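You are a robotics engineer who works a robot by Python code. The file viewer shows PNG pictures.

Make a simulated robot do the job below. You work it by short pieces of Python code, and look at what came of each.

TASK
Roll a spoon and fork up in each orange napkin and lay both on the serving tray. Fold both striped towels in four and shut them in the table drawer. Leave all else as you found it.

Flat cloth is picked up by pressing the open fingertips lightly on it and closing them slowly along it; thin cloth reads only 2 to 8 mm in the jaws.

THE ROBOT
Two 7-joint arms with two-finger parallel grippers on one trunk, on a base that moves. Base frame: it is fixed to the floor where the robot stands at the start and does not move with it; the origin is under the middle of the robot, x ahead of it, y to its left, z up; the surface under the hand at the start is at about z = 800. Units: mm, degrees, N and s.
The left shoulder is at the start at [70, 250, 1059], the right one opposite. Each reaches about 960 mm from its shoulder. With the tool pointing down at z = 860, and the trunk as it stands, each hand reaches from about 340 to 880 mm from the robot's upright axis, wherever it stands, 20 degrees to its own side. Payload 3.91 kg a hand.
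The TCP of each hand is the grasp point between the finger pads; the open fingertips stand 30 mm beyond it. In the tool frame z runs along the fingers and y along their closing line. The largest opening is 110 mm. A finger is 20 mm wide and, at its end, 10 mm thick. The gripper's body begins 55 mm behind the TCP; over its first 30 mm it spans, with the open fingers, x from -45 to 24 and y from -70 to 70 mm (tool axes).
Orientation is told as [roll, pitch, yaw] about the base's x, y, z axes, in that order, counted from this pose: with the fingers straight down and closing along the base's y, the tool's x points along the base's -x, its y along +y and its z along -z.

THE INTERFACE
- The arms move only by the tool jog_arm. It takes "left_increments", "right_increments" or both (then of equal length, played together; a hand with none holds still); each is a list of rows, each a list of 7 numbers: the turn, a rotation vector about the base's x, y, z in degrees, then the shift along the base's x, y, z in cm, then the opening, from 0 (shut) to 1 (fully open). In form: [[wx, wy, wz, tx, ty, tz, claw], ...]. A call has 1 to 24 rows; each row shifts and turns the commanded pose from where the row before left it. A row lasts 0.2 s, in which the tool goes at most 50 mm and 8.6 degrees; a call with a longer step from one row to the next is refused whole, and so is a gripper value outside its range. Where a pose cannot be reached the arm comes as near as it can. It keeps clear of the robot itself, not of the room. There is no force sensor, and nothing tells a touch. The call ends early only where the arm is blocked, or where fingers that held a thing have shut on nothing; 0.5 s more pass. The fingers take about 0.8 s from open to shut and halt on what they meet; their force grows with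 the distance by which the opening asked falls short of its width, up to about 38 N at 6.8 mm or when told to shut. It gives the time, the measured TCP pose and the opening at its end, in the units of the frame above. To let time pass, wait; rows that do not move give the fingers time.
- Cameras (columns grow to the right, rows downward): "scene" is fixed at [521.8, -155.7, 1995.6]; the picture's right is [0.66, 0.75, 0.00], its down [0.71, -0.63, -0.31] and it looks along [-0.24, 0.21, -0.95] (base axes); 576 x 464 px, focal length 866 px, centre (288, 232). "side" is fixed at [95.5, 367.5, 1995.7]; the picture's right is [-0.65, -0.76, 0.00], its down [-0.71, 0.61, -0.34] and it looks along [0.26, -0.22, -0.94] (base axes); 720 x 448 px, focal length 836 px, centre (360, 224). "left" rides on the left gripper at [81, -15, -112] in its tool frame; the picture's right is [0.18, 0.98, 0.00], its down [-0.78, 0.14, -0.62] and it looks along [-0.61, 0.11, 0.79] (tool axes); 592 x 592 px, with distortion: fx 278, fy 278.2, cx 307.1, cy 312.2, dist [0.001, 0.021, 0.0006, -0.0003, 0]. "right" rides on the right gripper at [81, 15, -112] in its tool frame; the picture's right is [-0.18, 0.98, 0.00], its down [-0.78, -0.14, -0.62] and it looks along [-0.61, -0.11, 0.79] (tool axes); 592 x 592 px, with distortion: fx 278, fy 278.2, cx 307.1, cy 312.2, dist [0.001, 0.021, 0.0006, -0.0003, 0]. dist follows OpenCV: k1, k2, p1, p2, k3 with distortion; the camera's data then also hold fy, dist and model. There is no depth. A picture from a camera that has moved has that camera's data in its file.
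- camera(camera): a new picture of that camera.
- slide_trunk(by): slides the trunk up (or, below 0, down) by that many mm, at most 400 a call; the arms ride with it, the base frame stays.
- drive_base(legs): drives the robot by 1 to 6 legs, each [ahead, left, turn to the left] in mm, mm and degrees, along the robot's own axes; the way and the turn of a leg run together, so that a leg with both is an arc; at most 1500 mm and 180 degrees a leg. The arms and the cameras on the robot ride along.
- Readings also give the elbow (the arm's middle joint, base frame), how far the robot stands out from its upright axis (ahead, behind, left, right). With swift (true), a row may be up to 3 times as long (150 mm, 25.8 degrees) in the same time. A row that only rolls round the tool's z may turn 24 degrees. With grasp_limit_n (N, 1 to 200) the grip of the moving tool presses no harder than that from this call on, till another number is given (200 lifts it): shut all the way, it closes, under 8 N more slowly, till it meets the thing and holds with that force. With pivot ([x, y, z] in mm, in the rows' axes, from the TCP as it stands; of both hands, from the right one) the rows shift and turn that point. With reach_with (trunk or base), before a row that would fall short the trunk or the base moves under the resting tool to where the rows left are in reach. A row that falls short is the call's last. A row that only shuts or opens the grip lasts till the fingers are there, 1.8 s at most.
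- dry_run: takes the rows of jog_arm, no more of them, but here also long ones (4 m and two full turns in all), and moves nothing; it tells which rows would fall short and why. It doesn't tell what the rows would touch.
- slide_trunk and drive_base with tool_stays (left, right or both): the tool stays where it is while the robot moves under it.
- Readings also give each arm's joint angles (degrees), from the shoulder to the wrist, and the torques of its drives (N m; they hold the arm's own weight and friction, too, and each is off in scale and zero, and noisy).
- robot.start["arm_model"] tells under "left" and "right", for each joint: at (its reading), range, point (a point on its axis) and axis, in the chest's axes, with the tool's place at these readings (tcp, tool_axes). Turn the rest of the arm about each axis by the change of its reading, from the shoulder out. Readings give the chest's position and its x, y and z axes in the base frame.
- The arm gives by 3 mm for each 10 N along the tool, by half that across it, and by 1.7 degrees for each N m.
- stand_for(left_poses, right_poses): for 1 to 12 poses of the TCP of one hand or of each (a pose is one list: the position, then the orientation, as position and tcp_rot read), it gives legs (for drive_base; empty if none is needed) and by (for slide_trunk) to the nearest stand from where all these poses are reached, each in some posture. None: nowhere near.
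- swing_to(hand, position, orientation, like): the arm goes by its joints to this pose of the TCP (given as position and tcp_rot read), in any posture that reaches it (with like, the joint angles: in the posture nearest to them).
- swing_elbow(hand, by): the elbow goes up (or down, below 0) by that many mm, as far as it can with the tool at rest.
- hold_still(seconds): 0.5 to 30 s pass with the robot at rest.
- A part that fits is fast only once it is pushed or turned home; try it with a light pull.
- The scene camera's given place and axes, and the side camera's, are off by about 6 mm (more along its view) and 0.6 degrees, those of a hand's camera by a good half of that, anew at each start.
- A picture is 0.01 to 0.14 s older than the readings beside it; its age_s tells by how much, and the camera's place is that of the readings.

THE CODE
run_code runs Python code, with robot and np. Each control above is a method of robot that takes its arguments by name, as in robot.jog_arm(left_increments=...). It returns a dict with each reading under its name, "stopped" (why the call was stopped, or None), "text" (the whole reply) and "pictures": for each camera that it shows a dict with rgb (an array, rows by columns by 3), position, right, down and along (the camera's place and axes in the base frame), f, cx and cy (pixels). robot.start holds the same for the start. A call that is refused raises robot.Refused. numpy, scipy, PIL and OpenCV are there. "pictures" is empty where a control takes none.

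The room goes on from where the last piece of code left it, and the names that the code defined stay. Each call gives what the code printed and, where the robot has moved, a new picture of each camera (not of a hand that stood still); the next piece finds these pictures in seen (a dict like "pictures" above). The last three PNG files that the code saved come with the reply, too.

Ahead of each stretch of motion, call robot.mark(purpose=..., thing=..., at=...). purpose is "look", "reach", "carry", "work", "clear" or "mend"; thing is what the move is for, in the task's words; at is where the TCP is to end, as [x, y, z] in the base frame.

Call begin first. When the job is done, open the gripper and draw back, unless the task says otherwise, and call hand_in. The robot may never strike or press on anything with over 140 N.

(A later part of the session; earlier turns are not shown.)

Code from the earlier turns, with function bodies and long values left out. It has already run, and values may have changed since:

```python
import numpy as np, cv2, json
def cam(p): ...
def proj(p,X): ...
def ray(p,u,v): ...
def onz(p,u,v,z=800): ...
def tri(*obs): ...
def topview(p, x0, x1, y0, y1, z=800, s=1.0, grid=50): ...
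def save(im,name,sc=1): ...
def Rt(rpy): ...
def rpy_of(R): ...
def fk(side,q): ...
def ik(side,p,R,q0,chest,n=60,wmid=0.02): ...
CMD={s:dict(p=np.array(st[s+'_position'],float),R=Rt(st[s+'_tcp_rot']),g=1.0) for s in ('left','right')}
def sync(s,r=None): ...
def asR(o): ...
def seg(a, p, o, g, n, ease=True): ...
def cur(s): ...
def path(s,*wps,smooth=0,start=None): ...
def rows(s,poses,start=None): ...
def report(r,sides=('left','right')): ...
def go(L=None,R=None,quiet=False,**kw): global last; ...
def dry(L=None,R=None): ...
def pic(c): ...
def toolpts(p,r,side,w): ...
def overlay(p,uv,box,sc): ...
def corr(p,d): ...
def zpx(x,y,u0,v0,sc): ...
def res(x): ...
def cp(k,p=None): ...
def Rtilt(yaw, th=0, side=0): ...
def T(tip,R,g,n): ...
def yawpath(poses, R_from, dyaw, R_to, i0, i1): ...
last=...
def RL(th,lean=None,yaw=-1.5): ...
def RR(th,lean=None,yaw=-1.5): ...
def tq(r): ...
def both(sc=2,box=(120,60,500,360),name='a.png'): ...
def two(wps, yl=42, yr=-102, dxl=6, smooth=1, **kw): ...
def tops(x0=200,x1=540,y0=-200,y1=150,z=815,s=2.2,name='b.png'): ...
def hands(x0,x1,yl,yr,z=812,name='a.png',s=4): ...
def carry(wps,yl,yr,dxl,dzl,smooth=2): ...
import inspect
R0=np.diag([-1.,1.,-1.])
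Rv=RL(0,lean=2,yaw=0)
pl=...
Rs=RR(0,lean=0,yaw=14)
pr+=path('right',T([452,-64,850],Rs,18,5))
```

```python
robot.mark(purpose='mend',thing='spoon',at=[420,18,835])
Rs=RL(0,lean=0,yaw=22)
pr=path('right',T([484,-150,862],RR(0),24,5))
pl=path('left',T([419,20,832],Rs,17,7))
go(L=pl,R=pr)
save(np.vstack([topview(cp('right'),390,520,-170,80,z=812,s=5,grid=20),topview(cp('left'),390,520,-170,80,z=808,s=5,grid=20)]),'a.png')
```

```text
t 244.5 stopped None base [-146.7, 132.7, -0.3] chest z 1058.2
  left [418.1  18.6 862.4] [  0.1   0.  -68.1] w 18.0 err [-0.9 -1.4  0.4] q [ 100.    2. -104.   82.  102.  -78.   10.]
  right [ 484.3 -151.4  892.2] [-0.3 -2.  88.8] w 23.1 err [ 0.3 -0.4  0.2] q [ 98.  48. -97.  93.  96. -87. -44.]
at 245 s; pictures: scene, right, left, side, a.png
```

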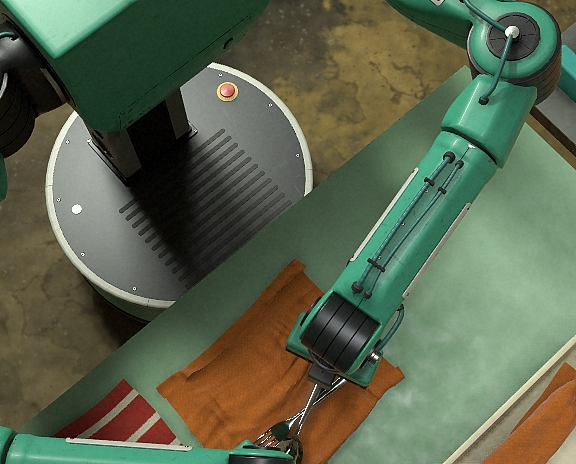

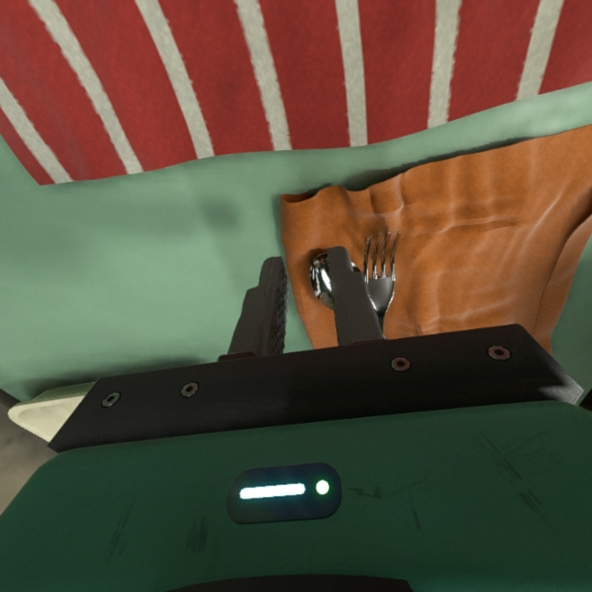

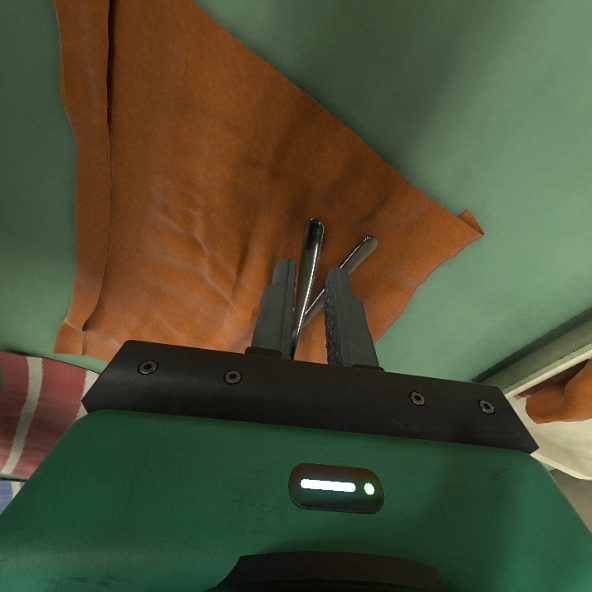

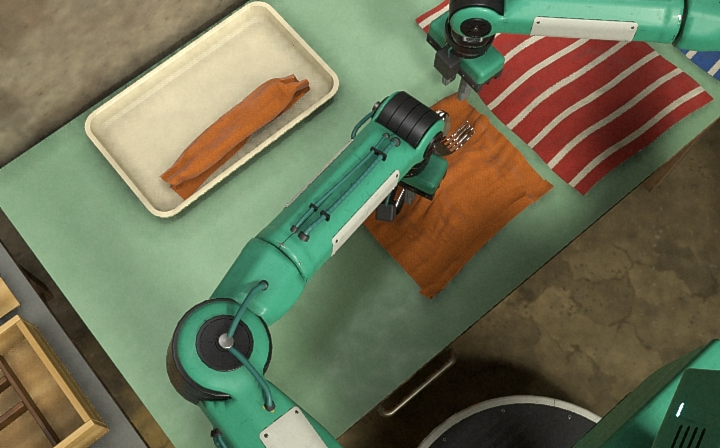

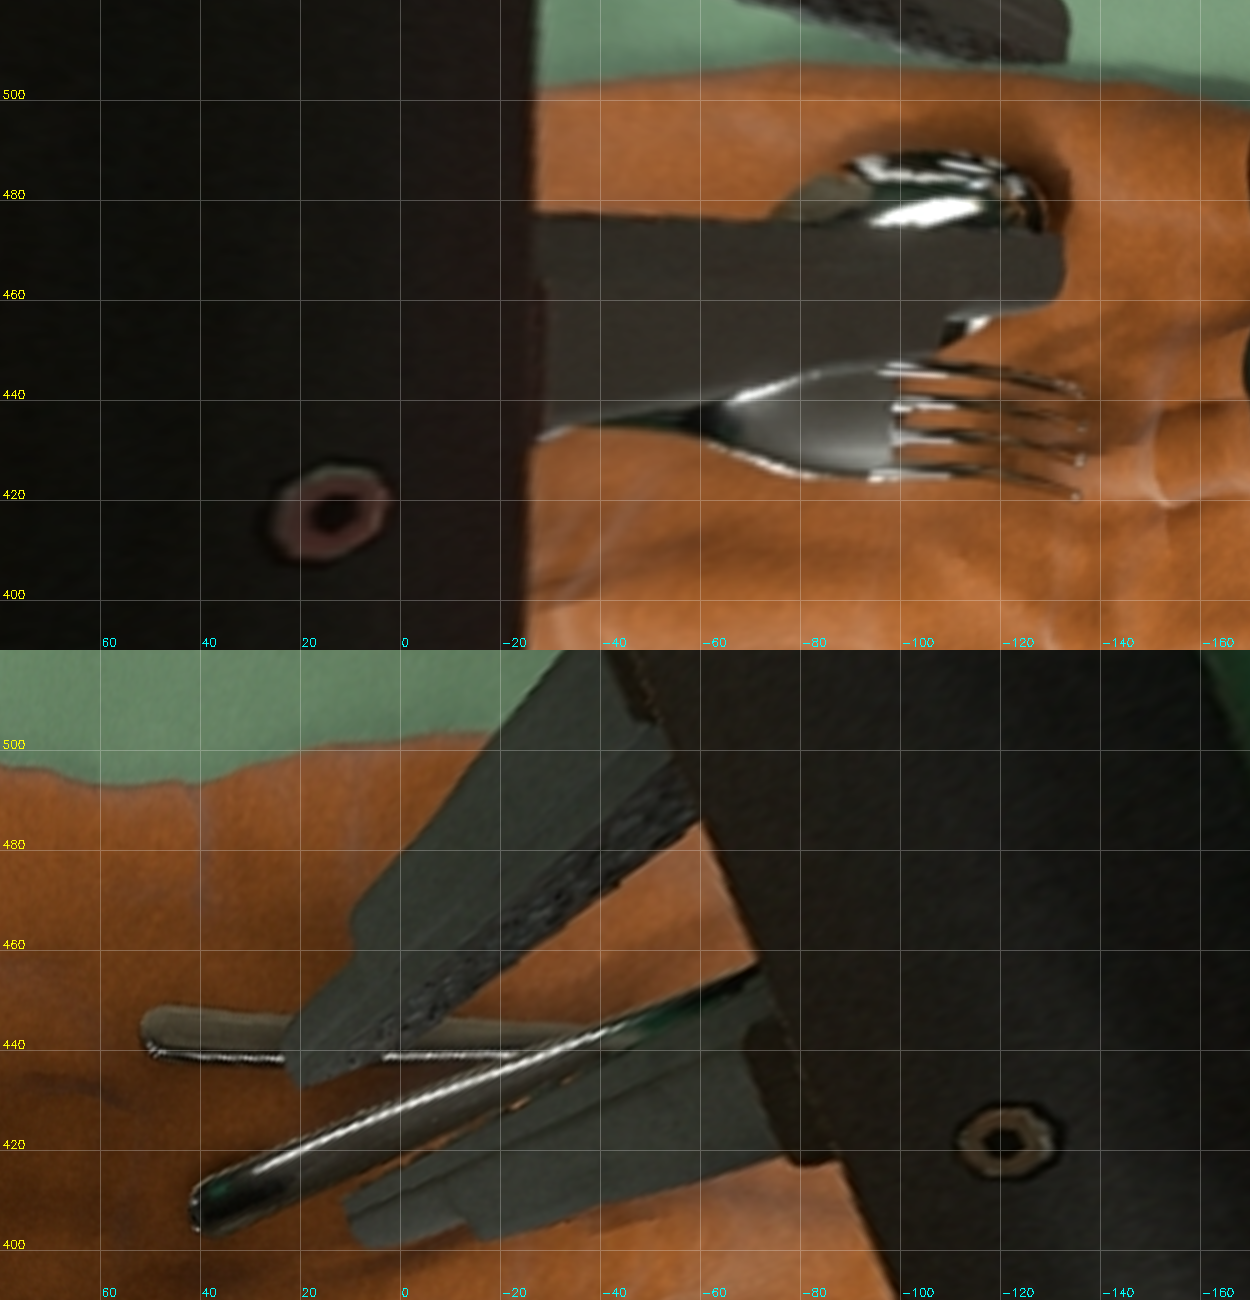

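```python
go(L=path('left',T([416.3,24,810],Rs,17,2),T([416.3,24,804.3],Rs,17,2),T([416.3,24,804.3],Rs,0,4)))
if last['left_gripper_width']>7:
    Rp=RL(0,lean=0,yaw=-3)
    go(L=path('left',T([416.3,24,830],Rs,0,3),T([441,30,830],Rp,0,5),smooth=1))
save(np.vstack([topview(cp('right'),390,520,-170,80,z=825,s=5,grid=20),topview(cp('left'),390,520,-170,80,z=820,s=5,grid=20)]),'a.png')
save(np.hstack([topview(cp('side'),390,520,-170,80,z=830,s=3.6,grid=20),topview(cp('scene'),390,520,-170,80,z=830,s=3.6,grid=20)]),'c.png')
```

```text
t 247.6 stopped None base [-146.7, 132.7, -0.3] chest z 1058.1
  left [416.   22.3 834.9] [  0.1  -0.2 -68.1] w 0.0 err [-0.3 -1.7  0.6] q [  99.    2. -106.   83.  101.  -75.   10.]
at 248 s; pictures: scene, left, side, a.png, c.png
```

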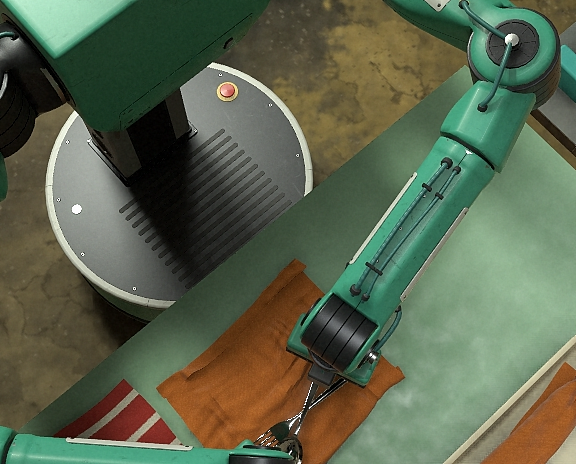

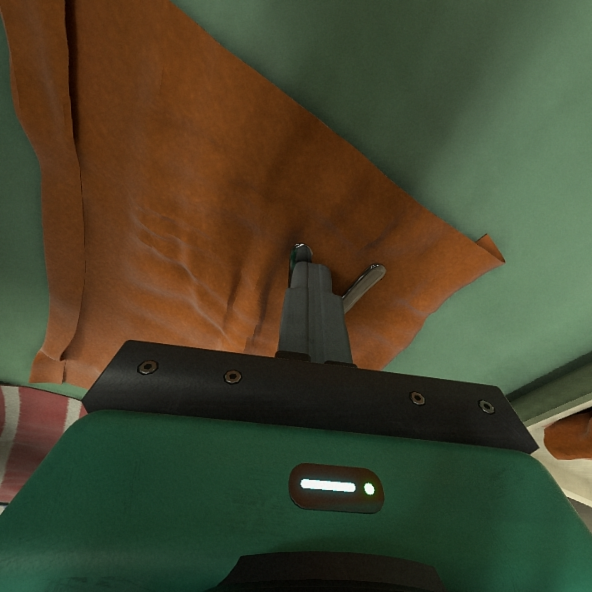

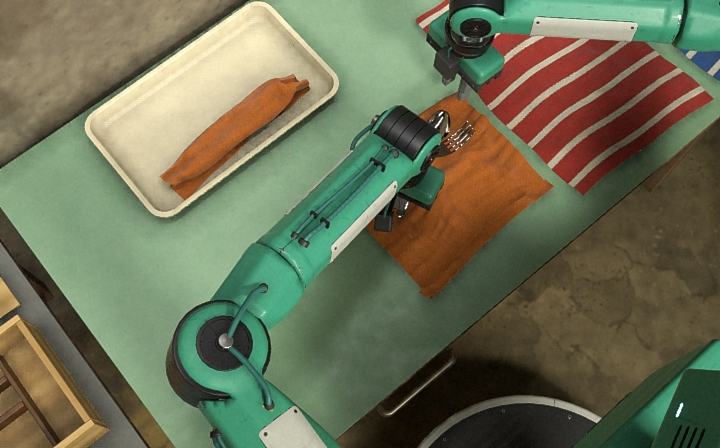

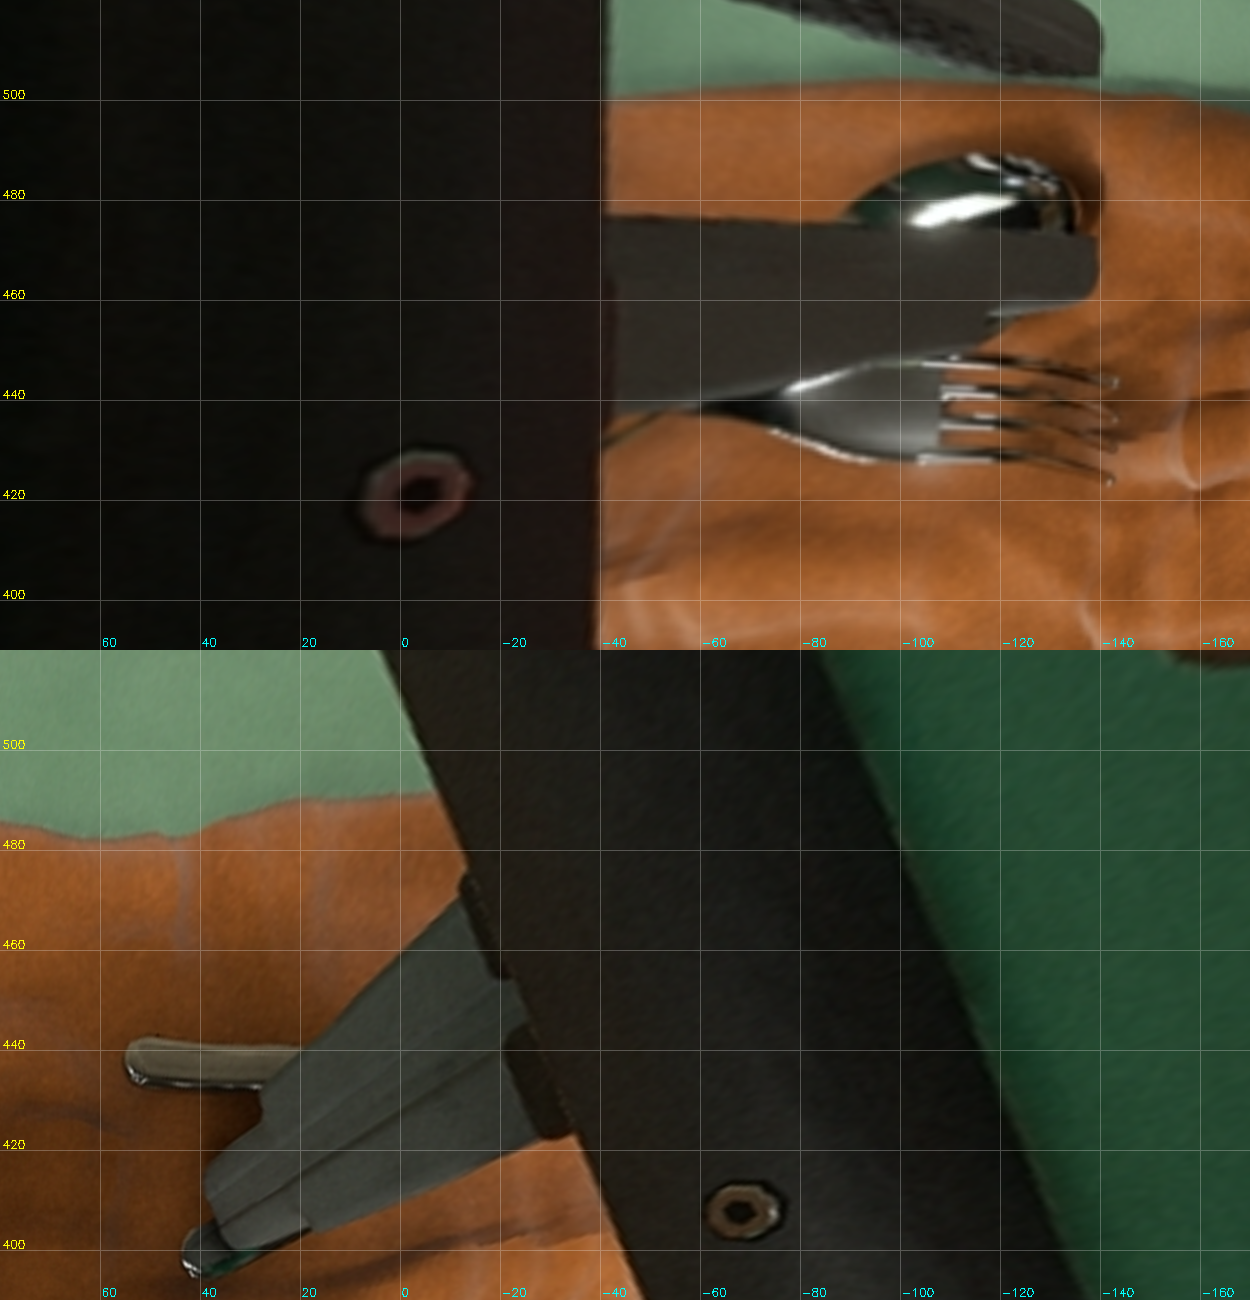

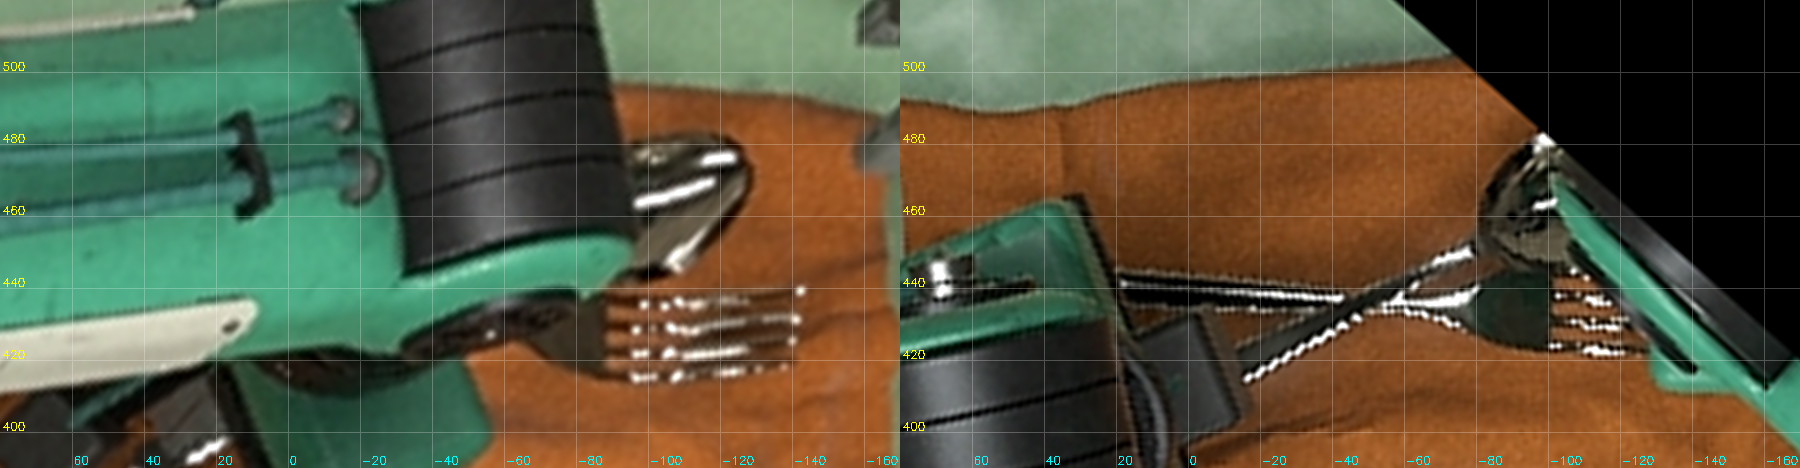

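```python
Rs=RL(0,lean=0,yaw=25)
go(L=path('left',T([415,23,813],Rs,18,2),T([418.5,5,813],Rs,18,2),T([418.5,5,803],Rs,18,2)))
save(pic('left')['rgb'][180:380,210:410],'b.png',4)
```

```text
t 249.2 stopped None base [-146.7, 132.7, -0.3] chest z 1058.1
  left [418.    3.2 833.6] [  0.1   0.  -65.1] w 18.0 err [-0.5 -1.8  0.6] q [  98.   -1. -106.   79.  101.  -76.   13.]
at 249 s; pictures: scene, left, side, b.png
```

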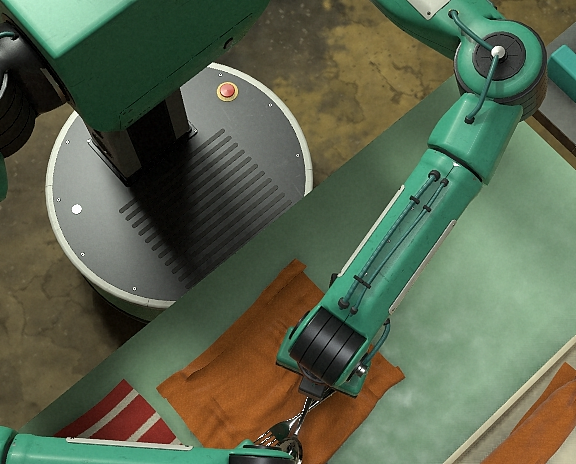

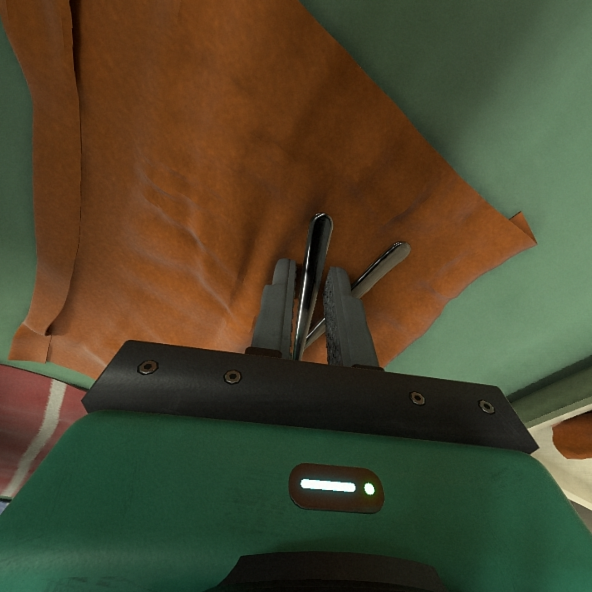

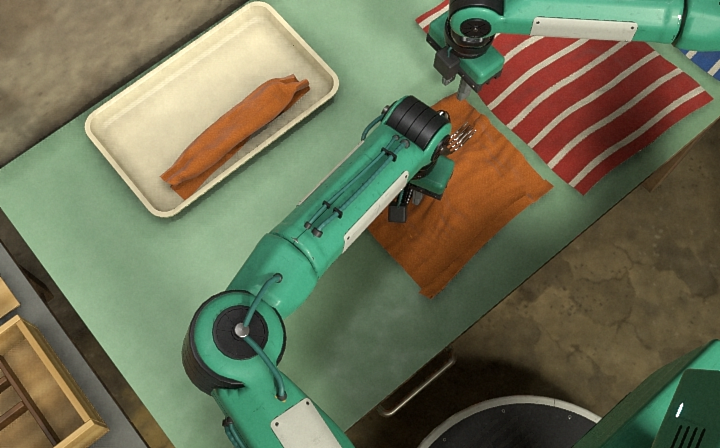

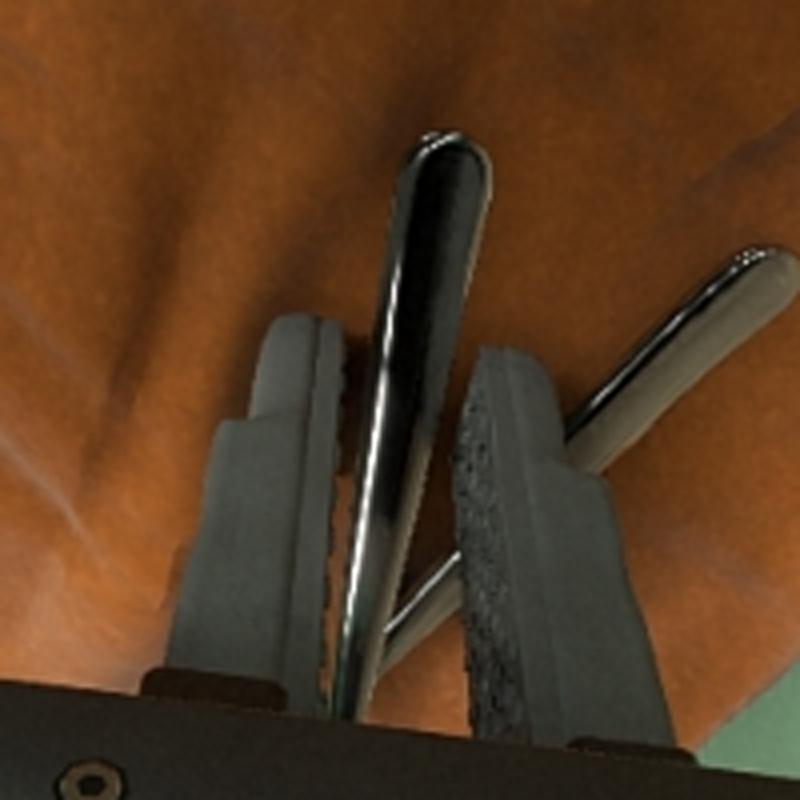

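```python
go(L=path('left',T([418.5,5,802],Rs,16,1),T([418.5,5,802],Rs,0,4)))
if last['left_gripper_width']>6:
    Rp=RL(0,lean=0,yaw=-2)
    go(L=path('left',T([418.5,5,826],Rs,0,3),T([441.5,9,826],Rp,0,5),smooth=1))
save(np.vstack([topview(cp('right'),390,520,-170,80,z=825,s=5,grid=20),topview(cp('left'),390,520,-170,80,z=820,s=5,grid=20)]),'a.png')
save(np.hstack([topview(cp('side'),390,520,-170,80,z=830,s=3.6,grid=20),topview(cp('scene'),390,520,-170,80,z=830,s=3.6,grid=20)]),'c.png')
```

```text
t 255.2 stopped None base [-146.7, 132.7, -0.3] chest z 1058.1
  left [417.7   3.9 833. ] [  0.3  -0.1 -65.1] w 10.5 err [-0.8 -1.1  1. ] q [  98.   -1. -106.   80.  101.  -76.   13.]
t 257.3 stopped None base [-146.7, 132.7, -0.3] chest z 1058.4
  left [441.1   7.1 856.4] [  0.    0.1 -92. ] w 10.5 err [-0.4 -1.9  0.4] q [  98.   -1. -103.   75.  102.  -79.  -18.]
at 257 s; pictures: scene, left, side, a.png, c.png
```

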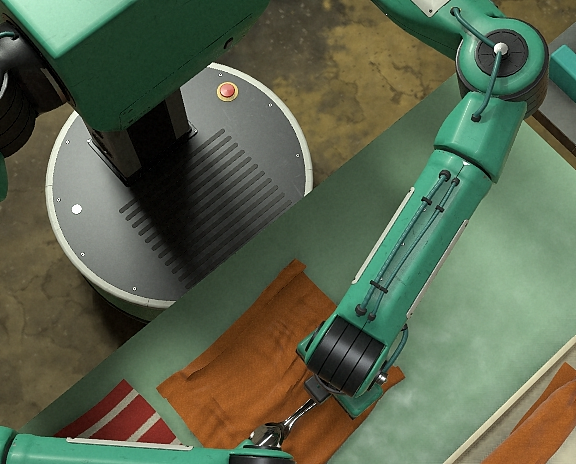

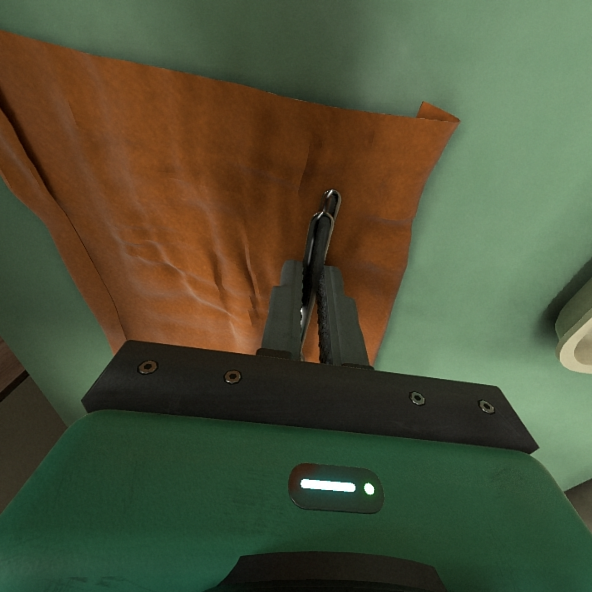

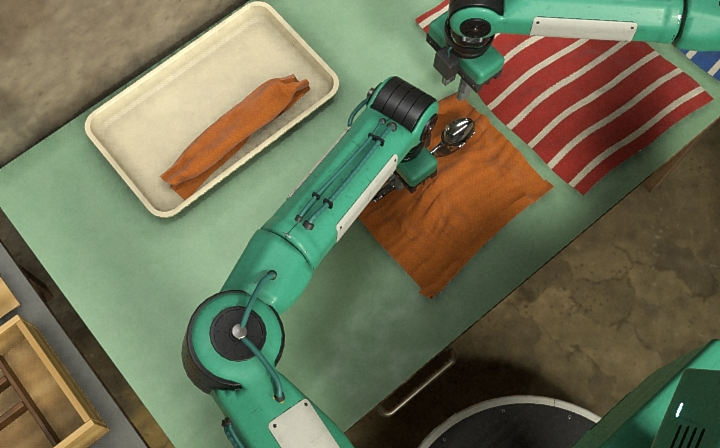

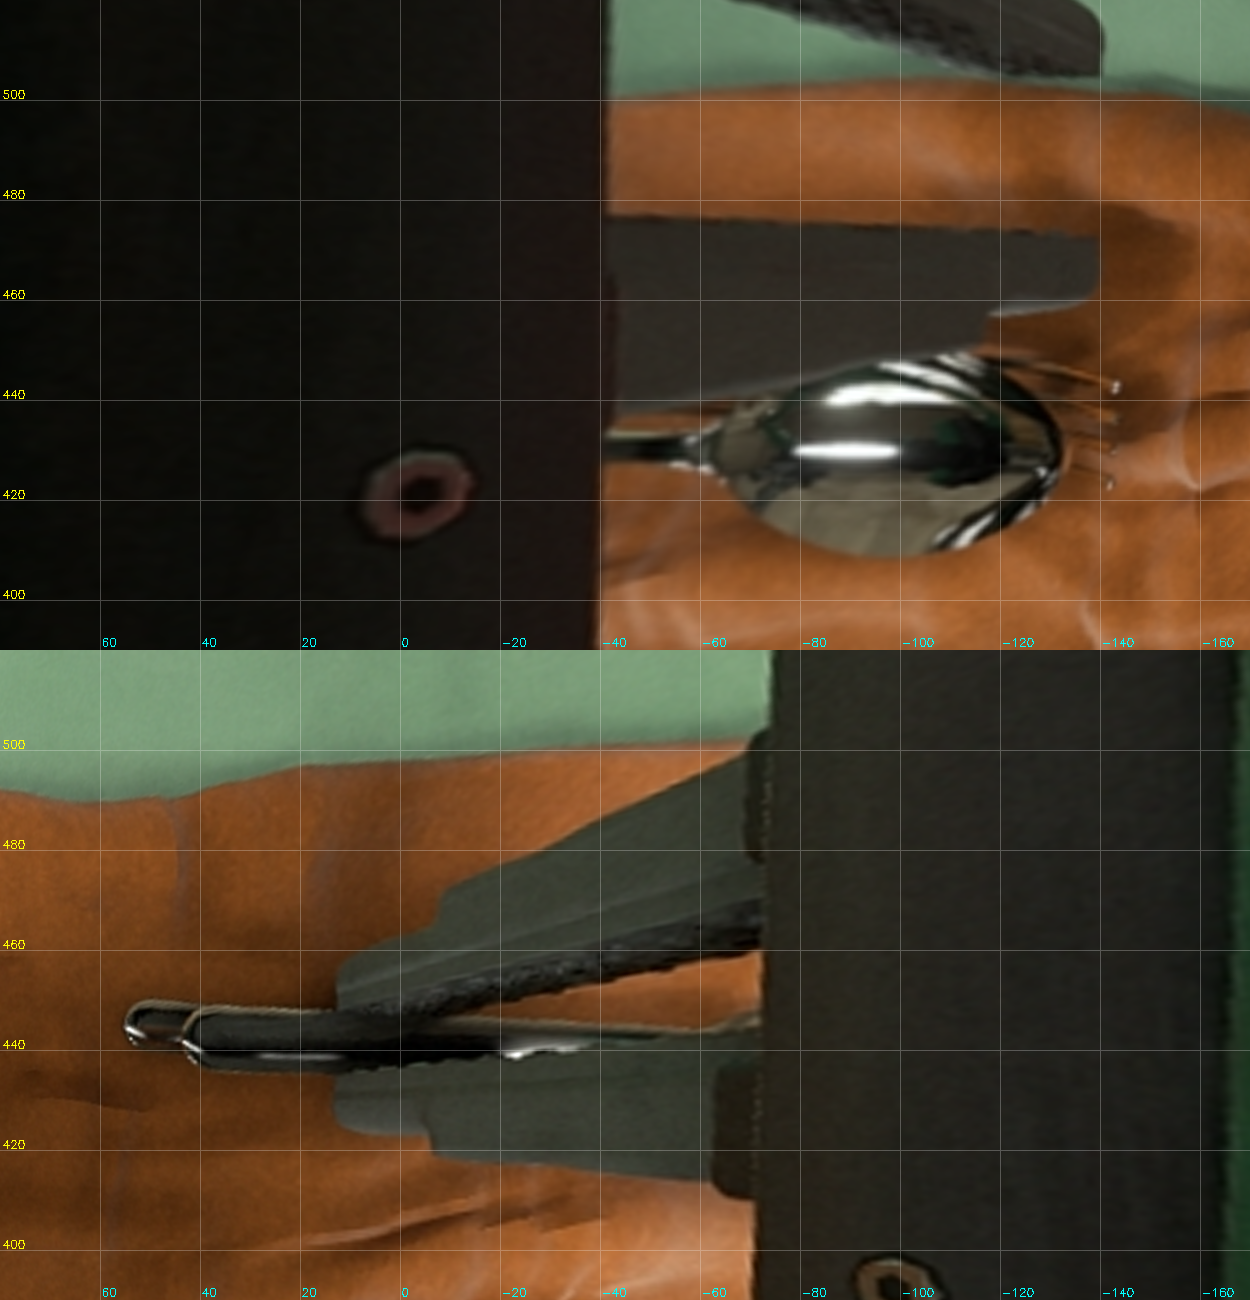

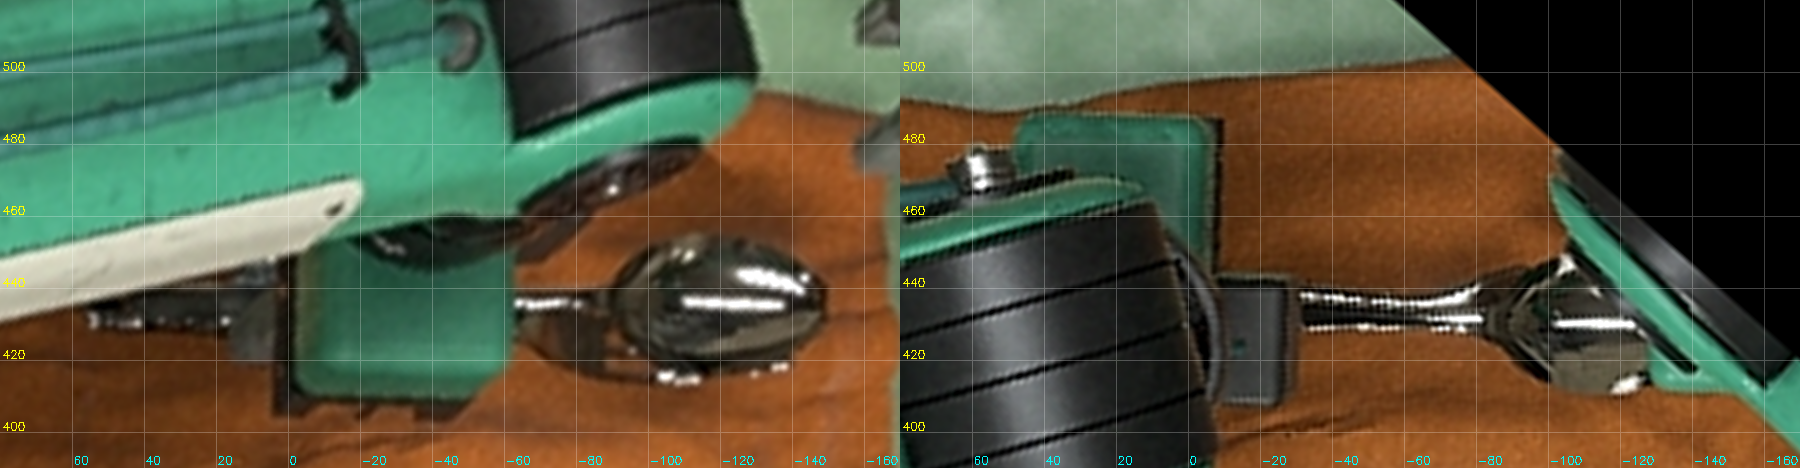

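```python
pl=path('left',T([441.7,13,810],Rp,0,4),T([441.7,13,810],Rp,17,3),T([442,14,838],Rp,18,3),T([482,22,834],RL(0),24,4))
pr=[cur('right')]*9
pr+=path('right',T([486,-118,834],RR(0),24,5))
go(L=pl,R=pr)
hands(380,540,22,-118,z=806)
tops(250,560,-230,120,z=812,s=2.4)
```

```text
t 260.5 stopped None base [-146.7, 132.7, -0.3] chest z 1057.5
  left [481.4  21.5 864.5] [  0.1  -1.8 -91.5] w 23.7 err [-0.6 -1.5  0.5] q [  98.    0. -102.   70.  102.  -80.  -24.]
  right [ 485.8 -118.6  864.3] [-0.2 -2.  88.8] w 23.1 err [-0.2  0.4  0.3] q [ 96.  44. -99.  93.  95. -83. -41.]
at 260 s; pictures: scene, right, left, side, a.png, b.png
```

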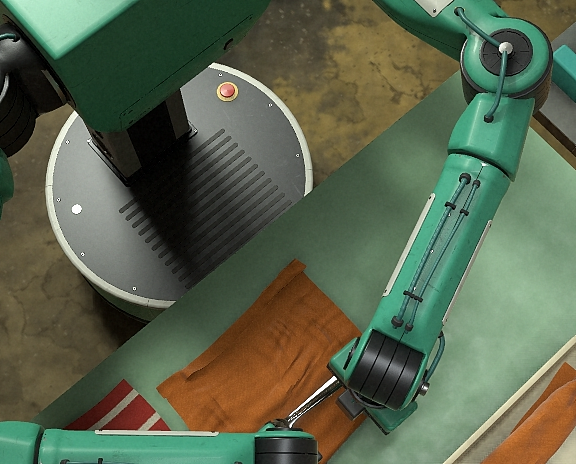

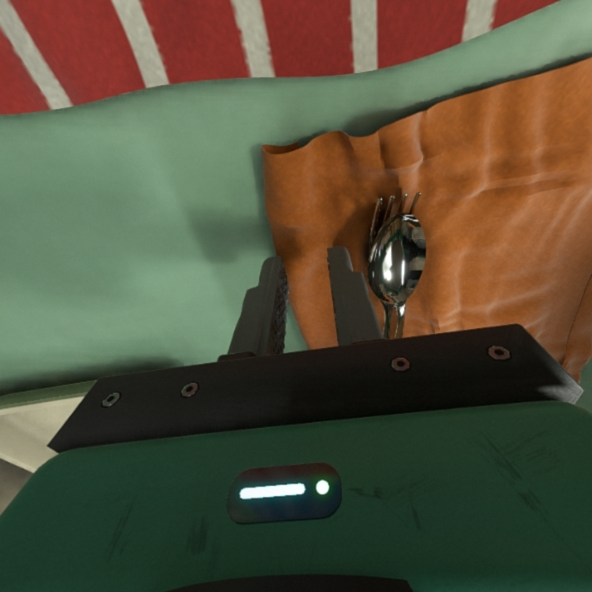

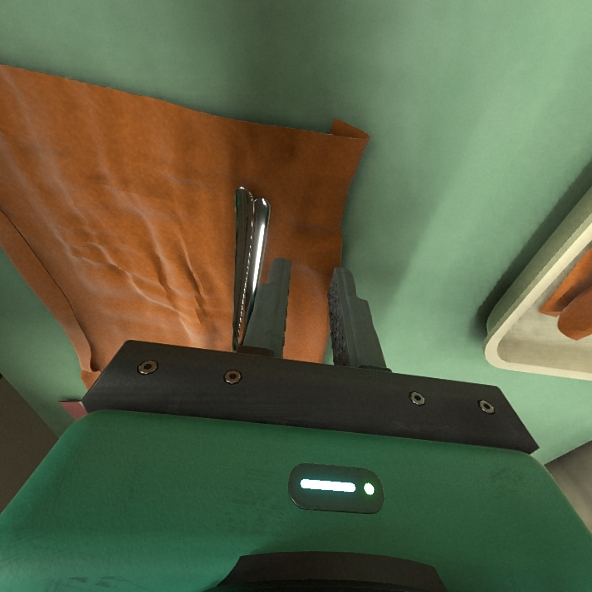

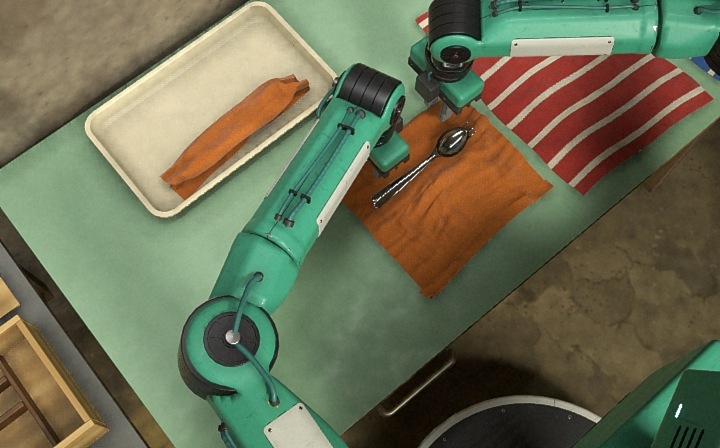

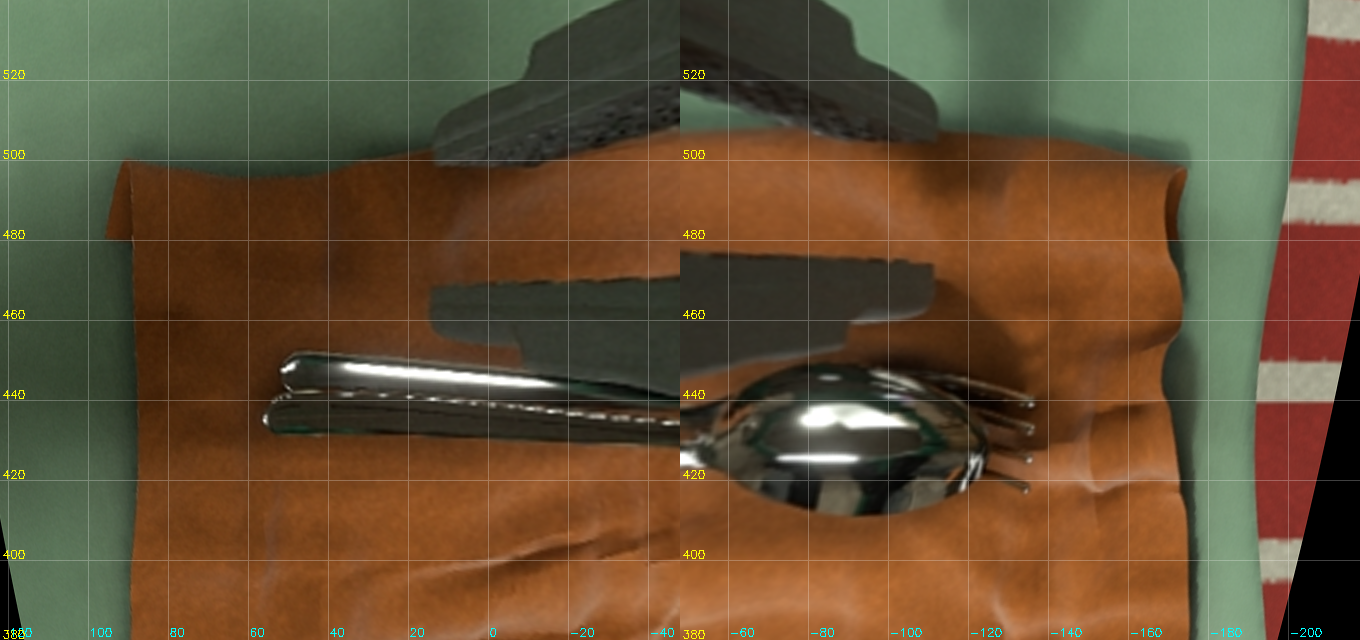

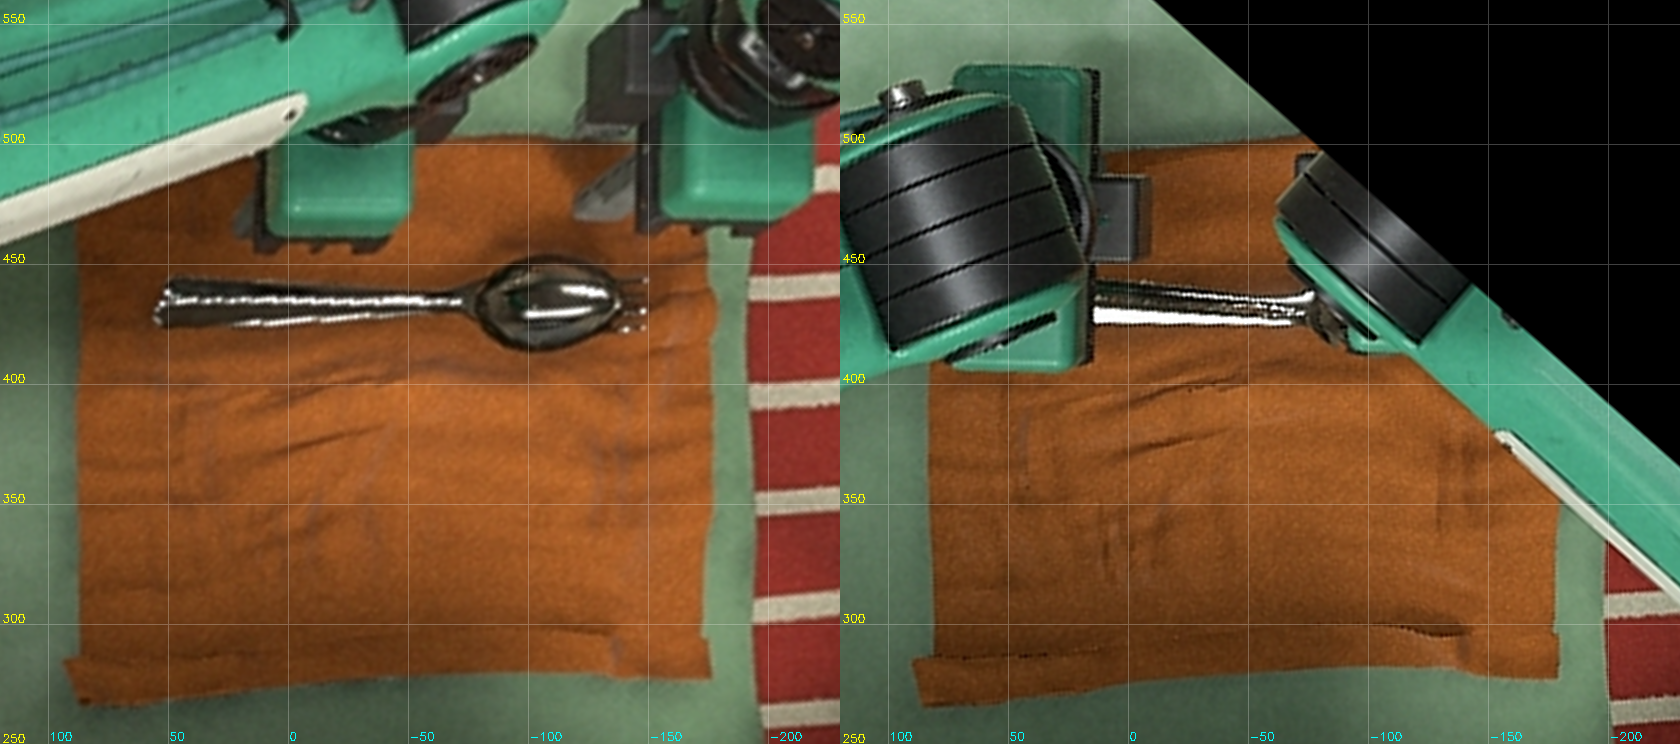

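```python
robot.mark(purpose='reach',thing='right orange napkin',at=[485,-118,831])
pl=path('left',T([491,22,812],RL(0),24,2),T([491,22,800.5],RL(0),24,2),T([480.5,22,800.5],RL(0),0,6))
pr=path('right',T([496,-118,812],RR(0),24,2),T([496,-118,800.8],RR(0),24,2),T([485.5,-118,800.8],RR(0),0,6))
go(L=pl,R=pr,grasp_limit_n=30)
both(2.5,(150,100,480,400),'c.png')
```

```text
t 262.8 stopped None base [-146.6, 132.7, -0.3] chest z 1057.8
  left [480.4  21.3 833.1] [  0.2  -2.1 -91.5] w 1.8 err [-0.1 -1.7  2.6] q [  96.   -0. -104.   70.  101.  -77.  -24.]
  right [ 485.9 -118.3  834.2] [-0.2 -1.9 88.4] w 2.1 err [0.4 0.7 3.4] q [  93.   44. -100.   93.   93.  -81.  -40.]
at 263 s; pictures: scene, right, left, side, c.png
```

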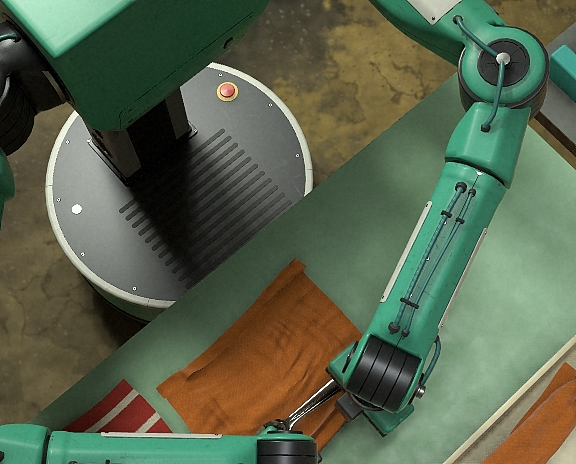

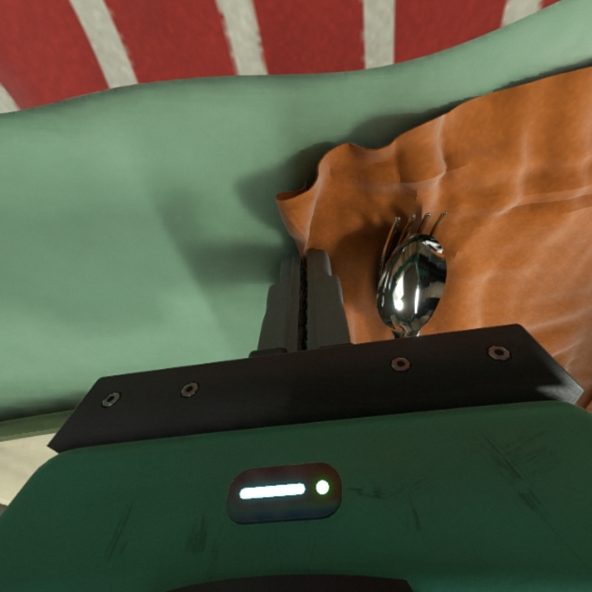

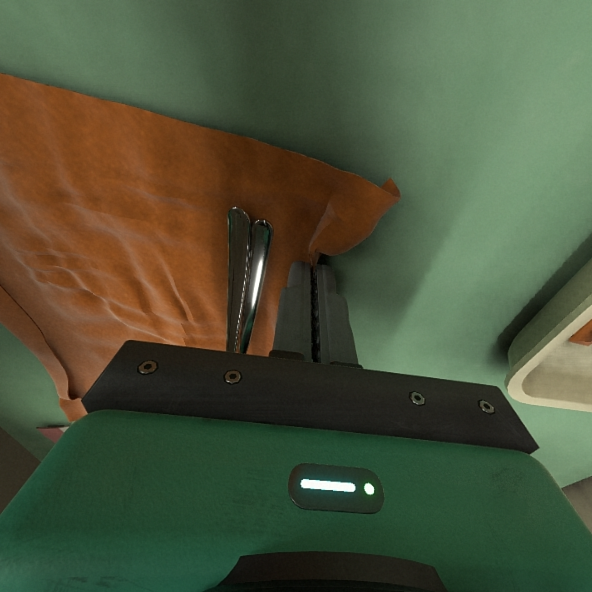

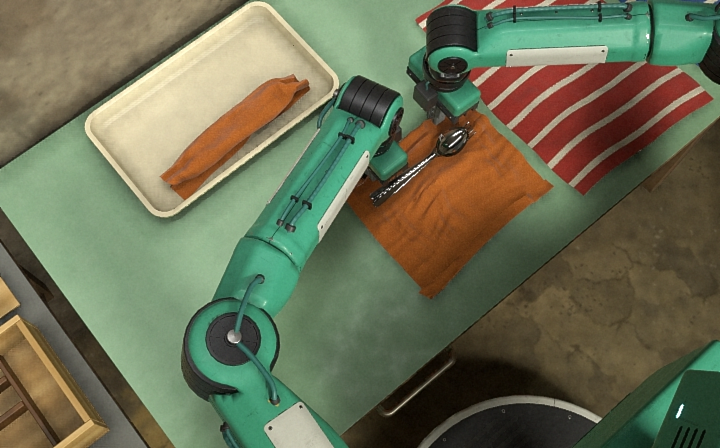

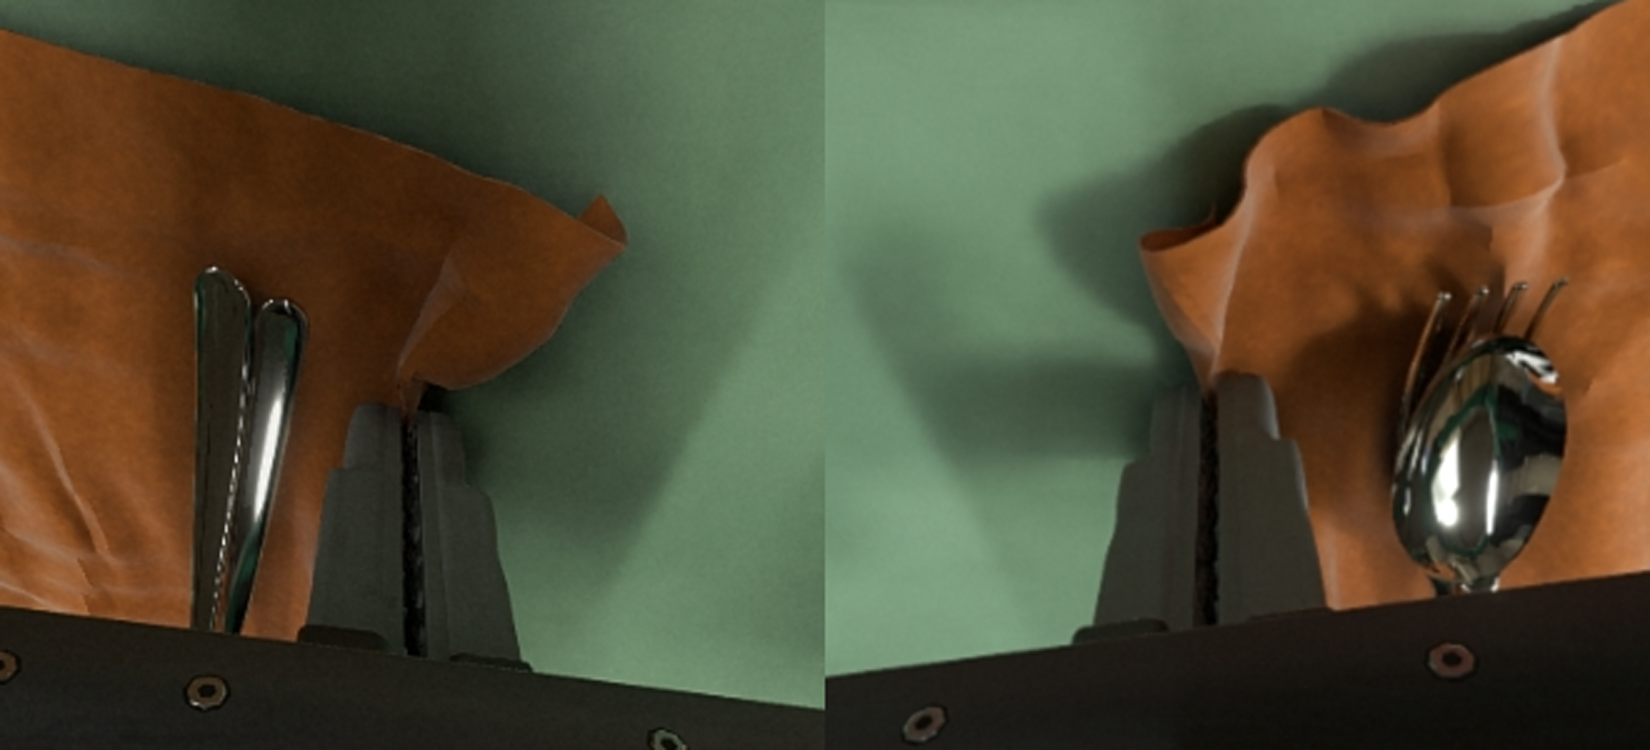

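```python
robot.mark(purpose='work',thing='right orange napkin',at=[383,-118,848])
two([(478,824,6,0,2),(460,842,18,0,2),(436,844,30,0,2),(414,835,40,0,2),(403,826,44,0,2)],yl=22,yr=-118,dxl=2)
both(2.5,(150,60,500,400),'c.png')
tops(250,560,-230,120,z=815,s=2.4)
```

```text
t 265.2 stopped None base [-146.6, 132.7, -0.3] chest z 1058.8
  left [383.3  21.4 848.9] [ 44.1  -1.4 -93.2] w 1.8 err [-0.9 -2.2  1.3] q [ 108.   -2. -117.  109.   54.  -74.   31.]
  right [ 381.7 -119.   847.7] [-44.1  -1.6  89.8] w 1.8 err [-0.5 -0.5  0.1] q [  90.   62. -104.  135.   35.  -71.   -4.]
at 265 s; pictures: scene, right, left, side, c.png, b.png
```

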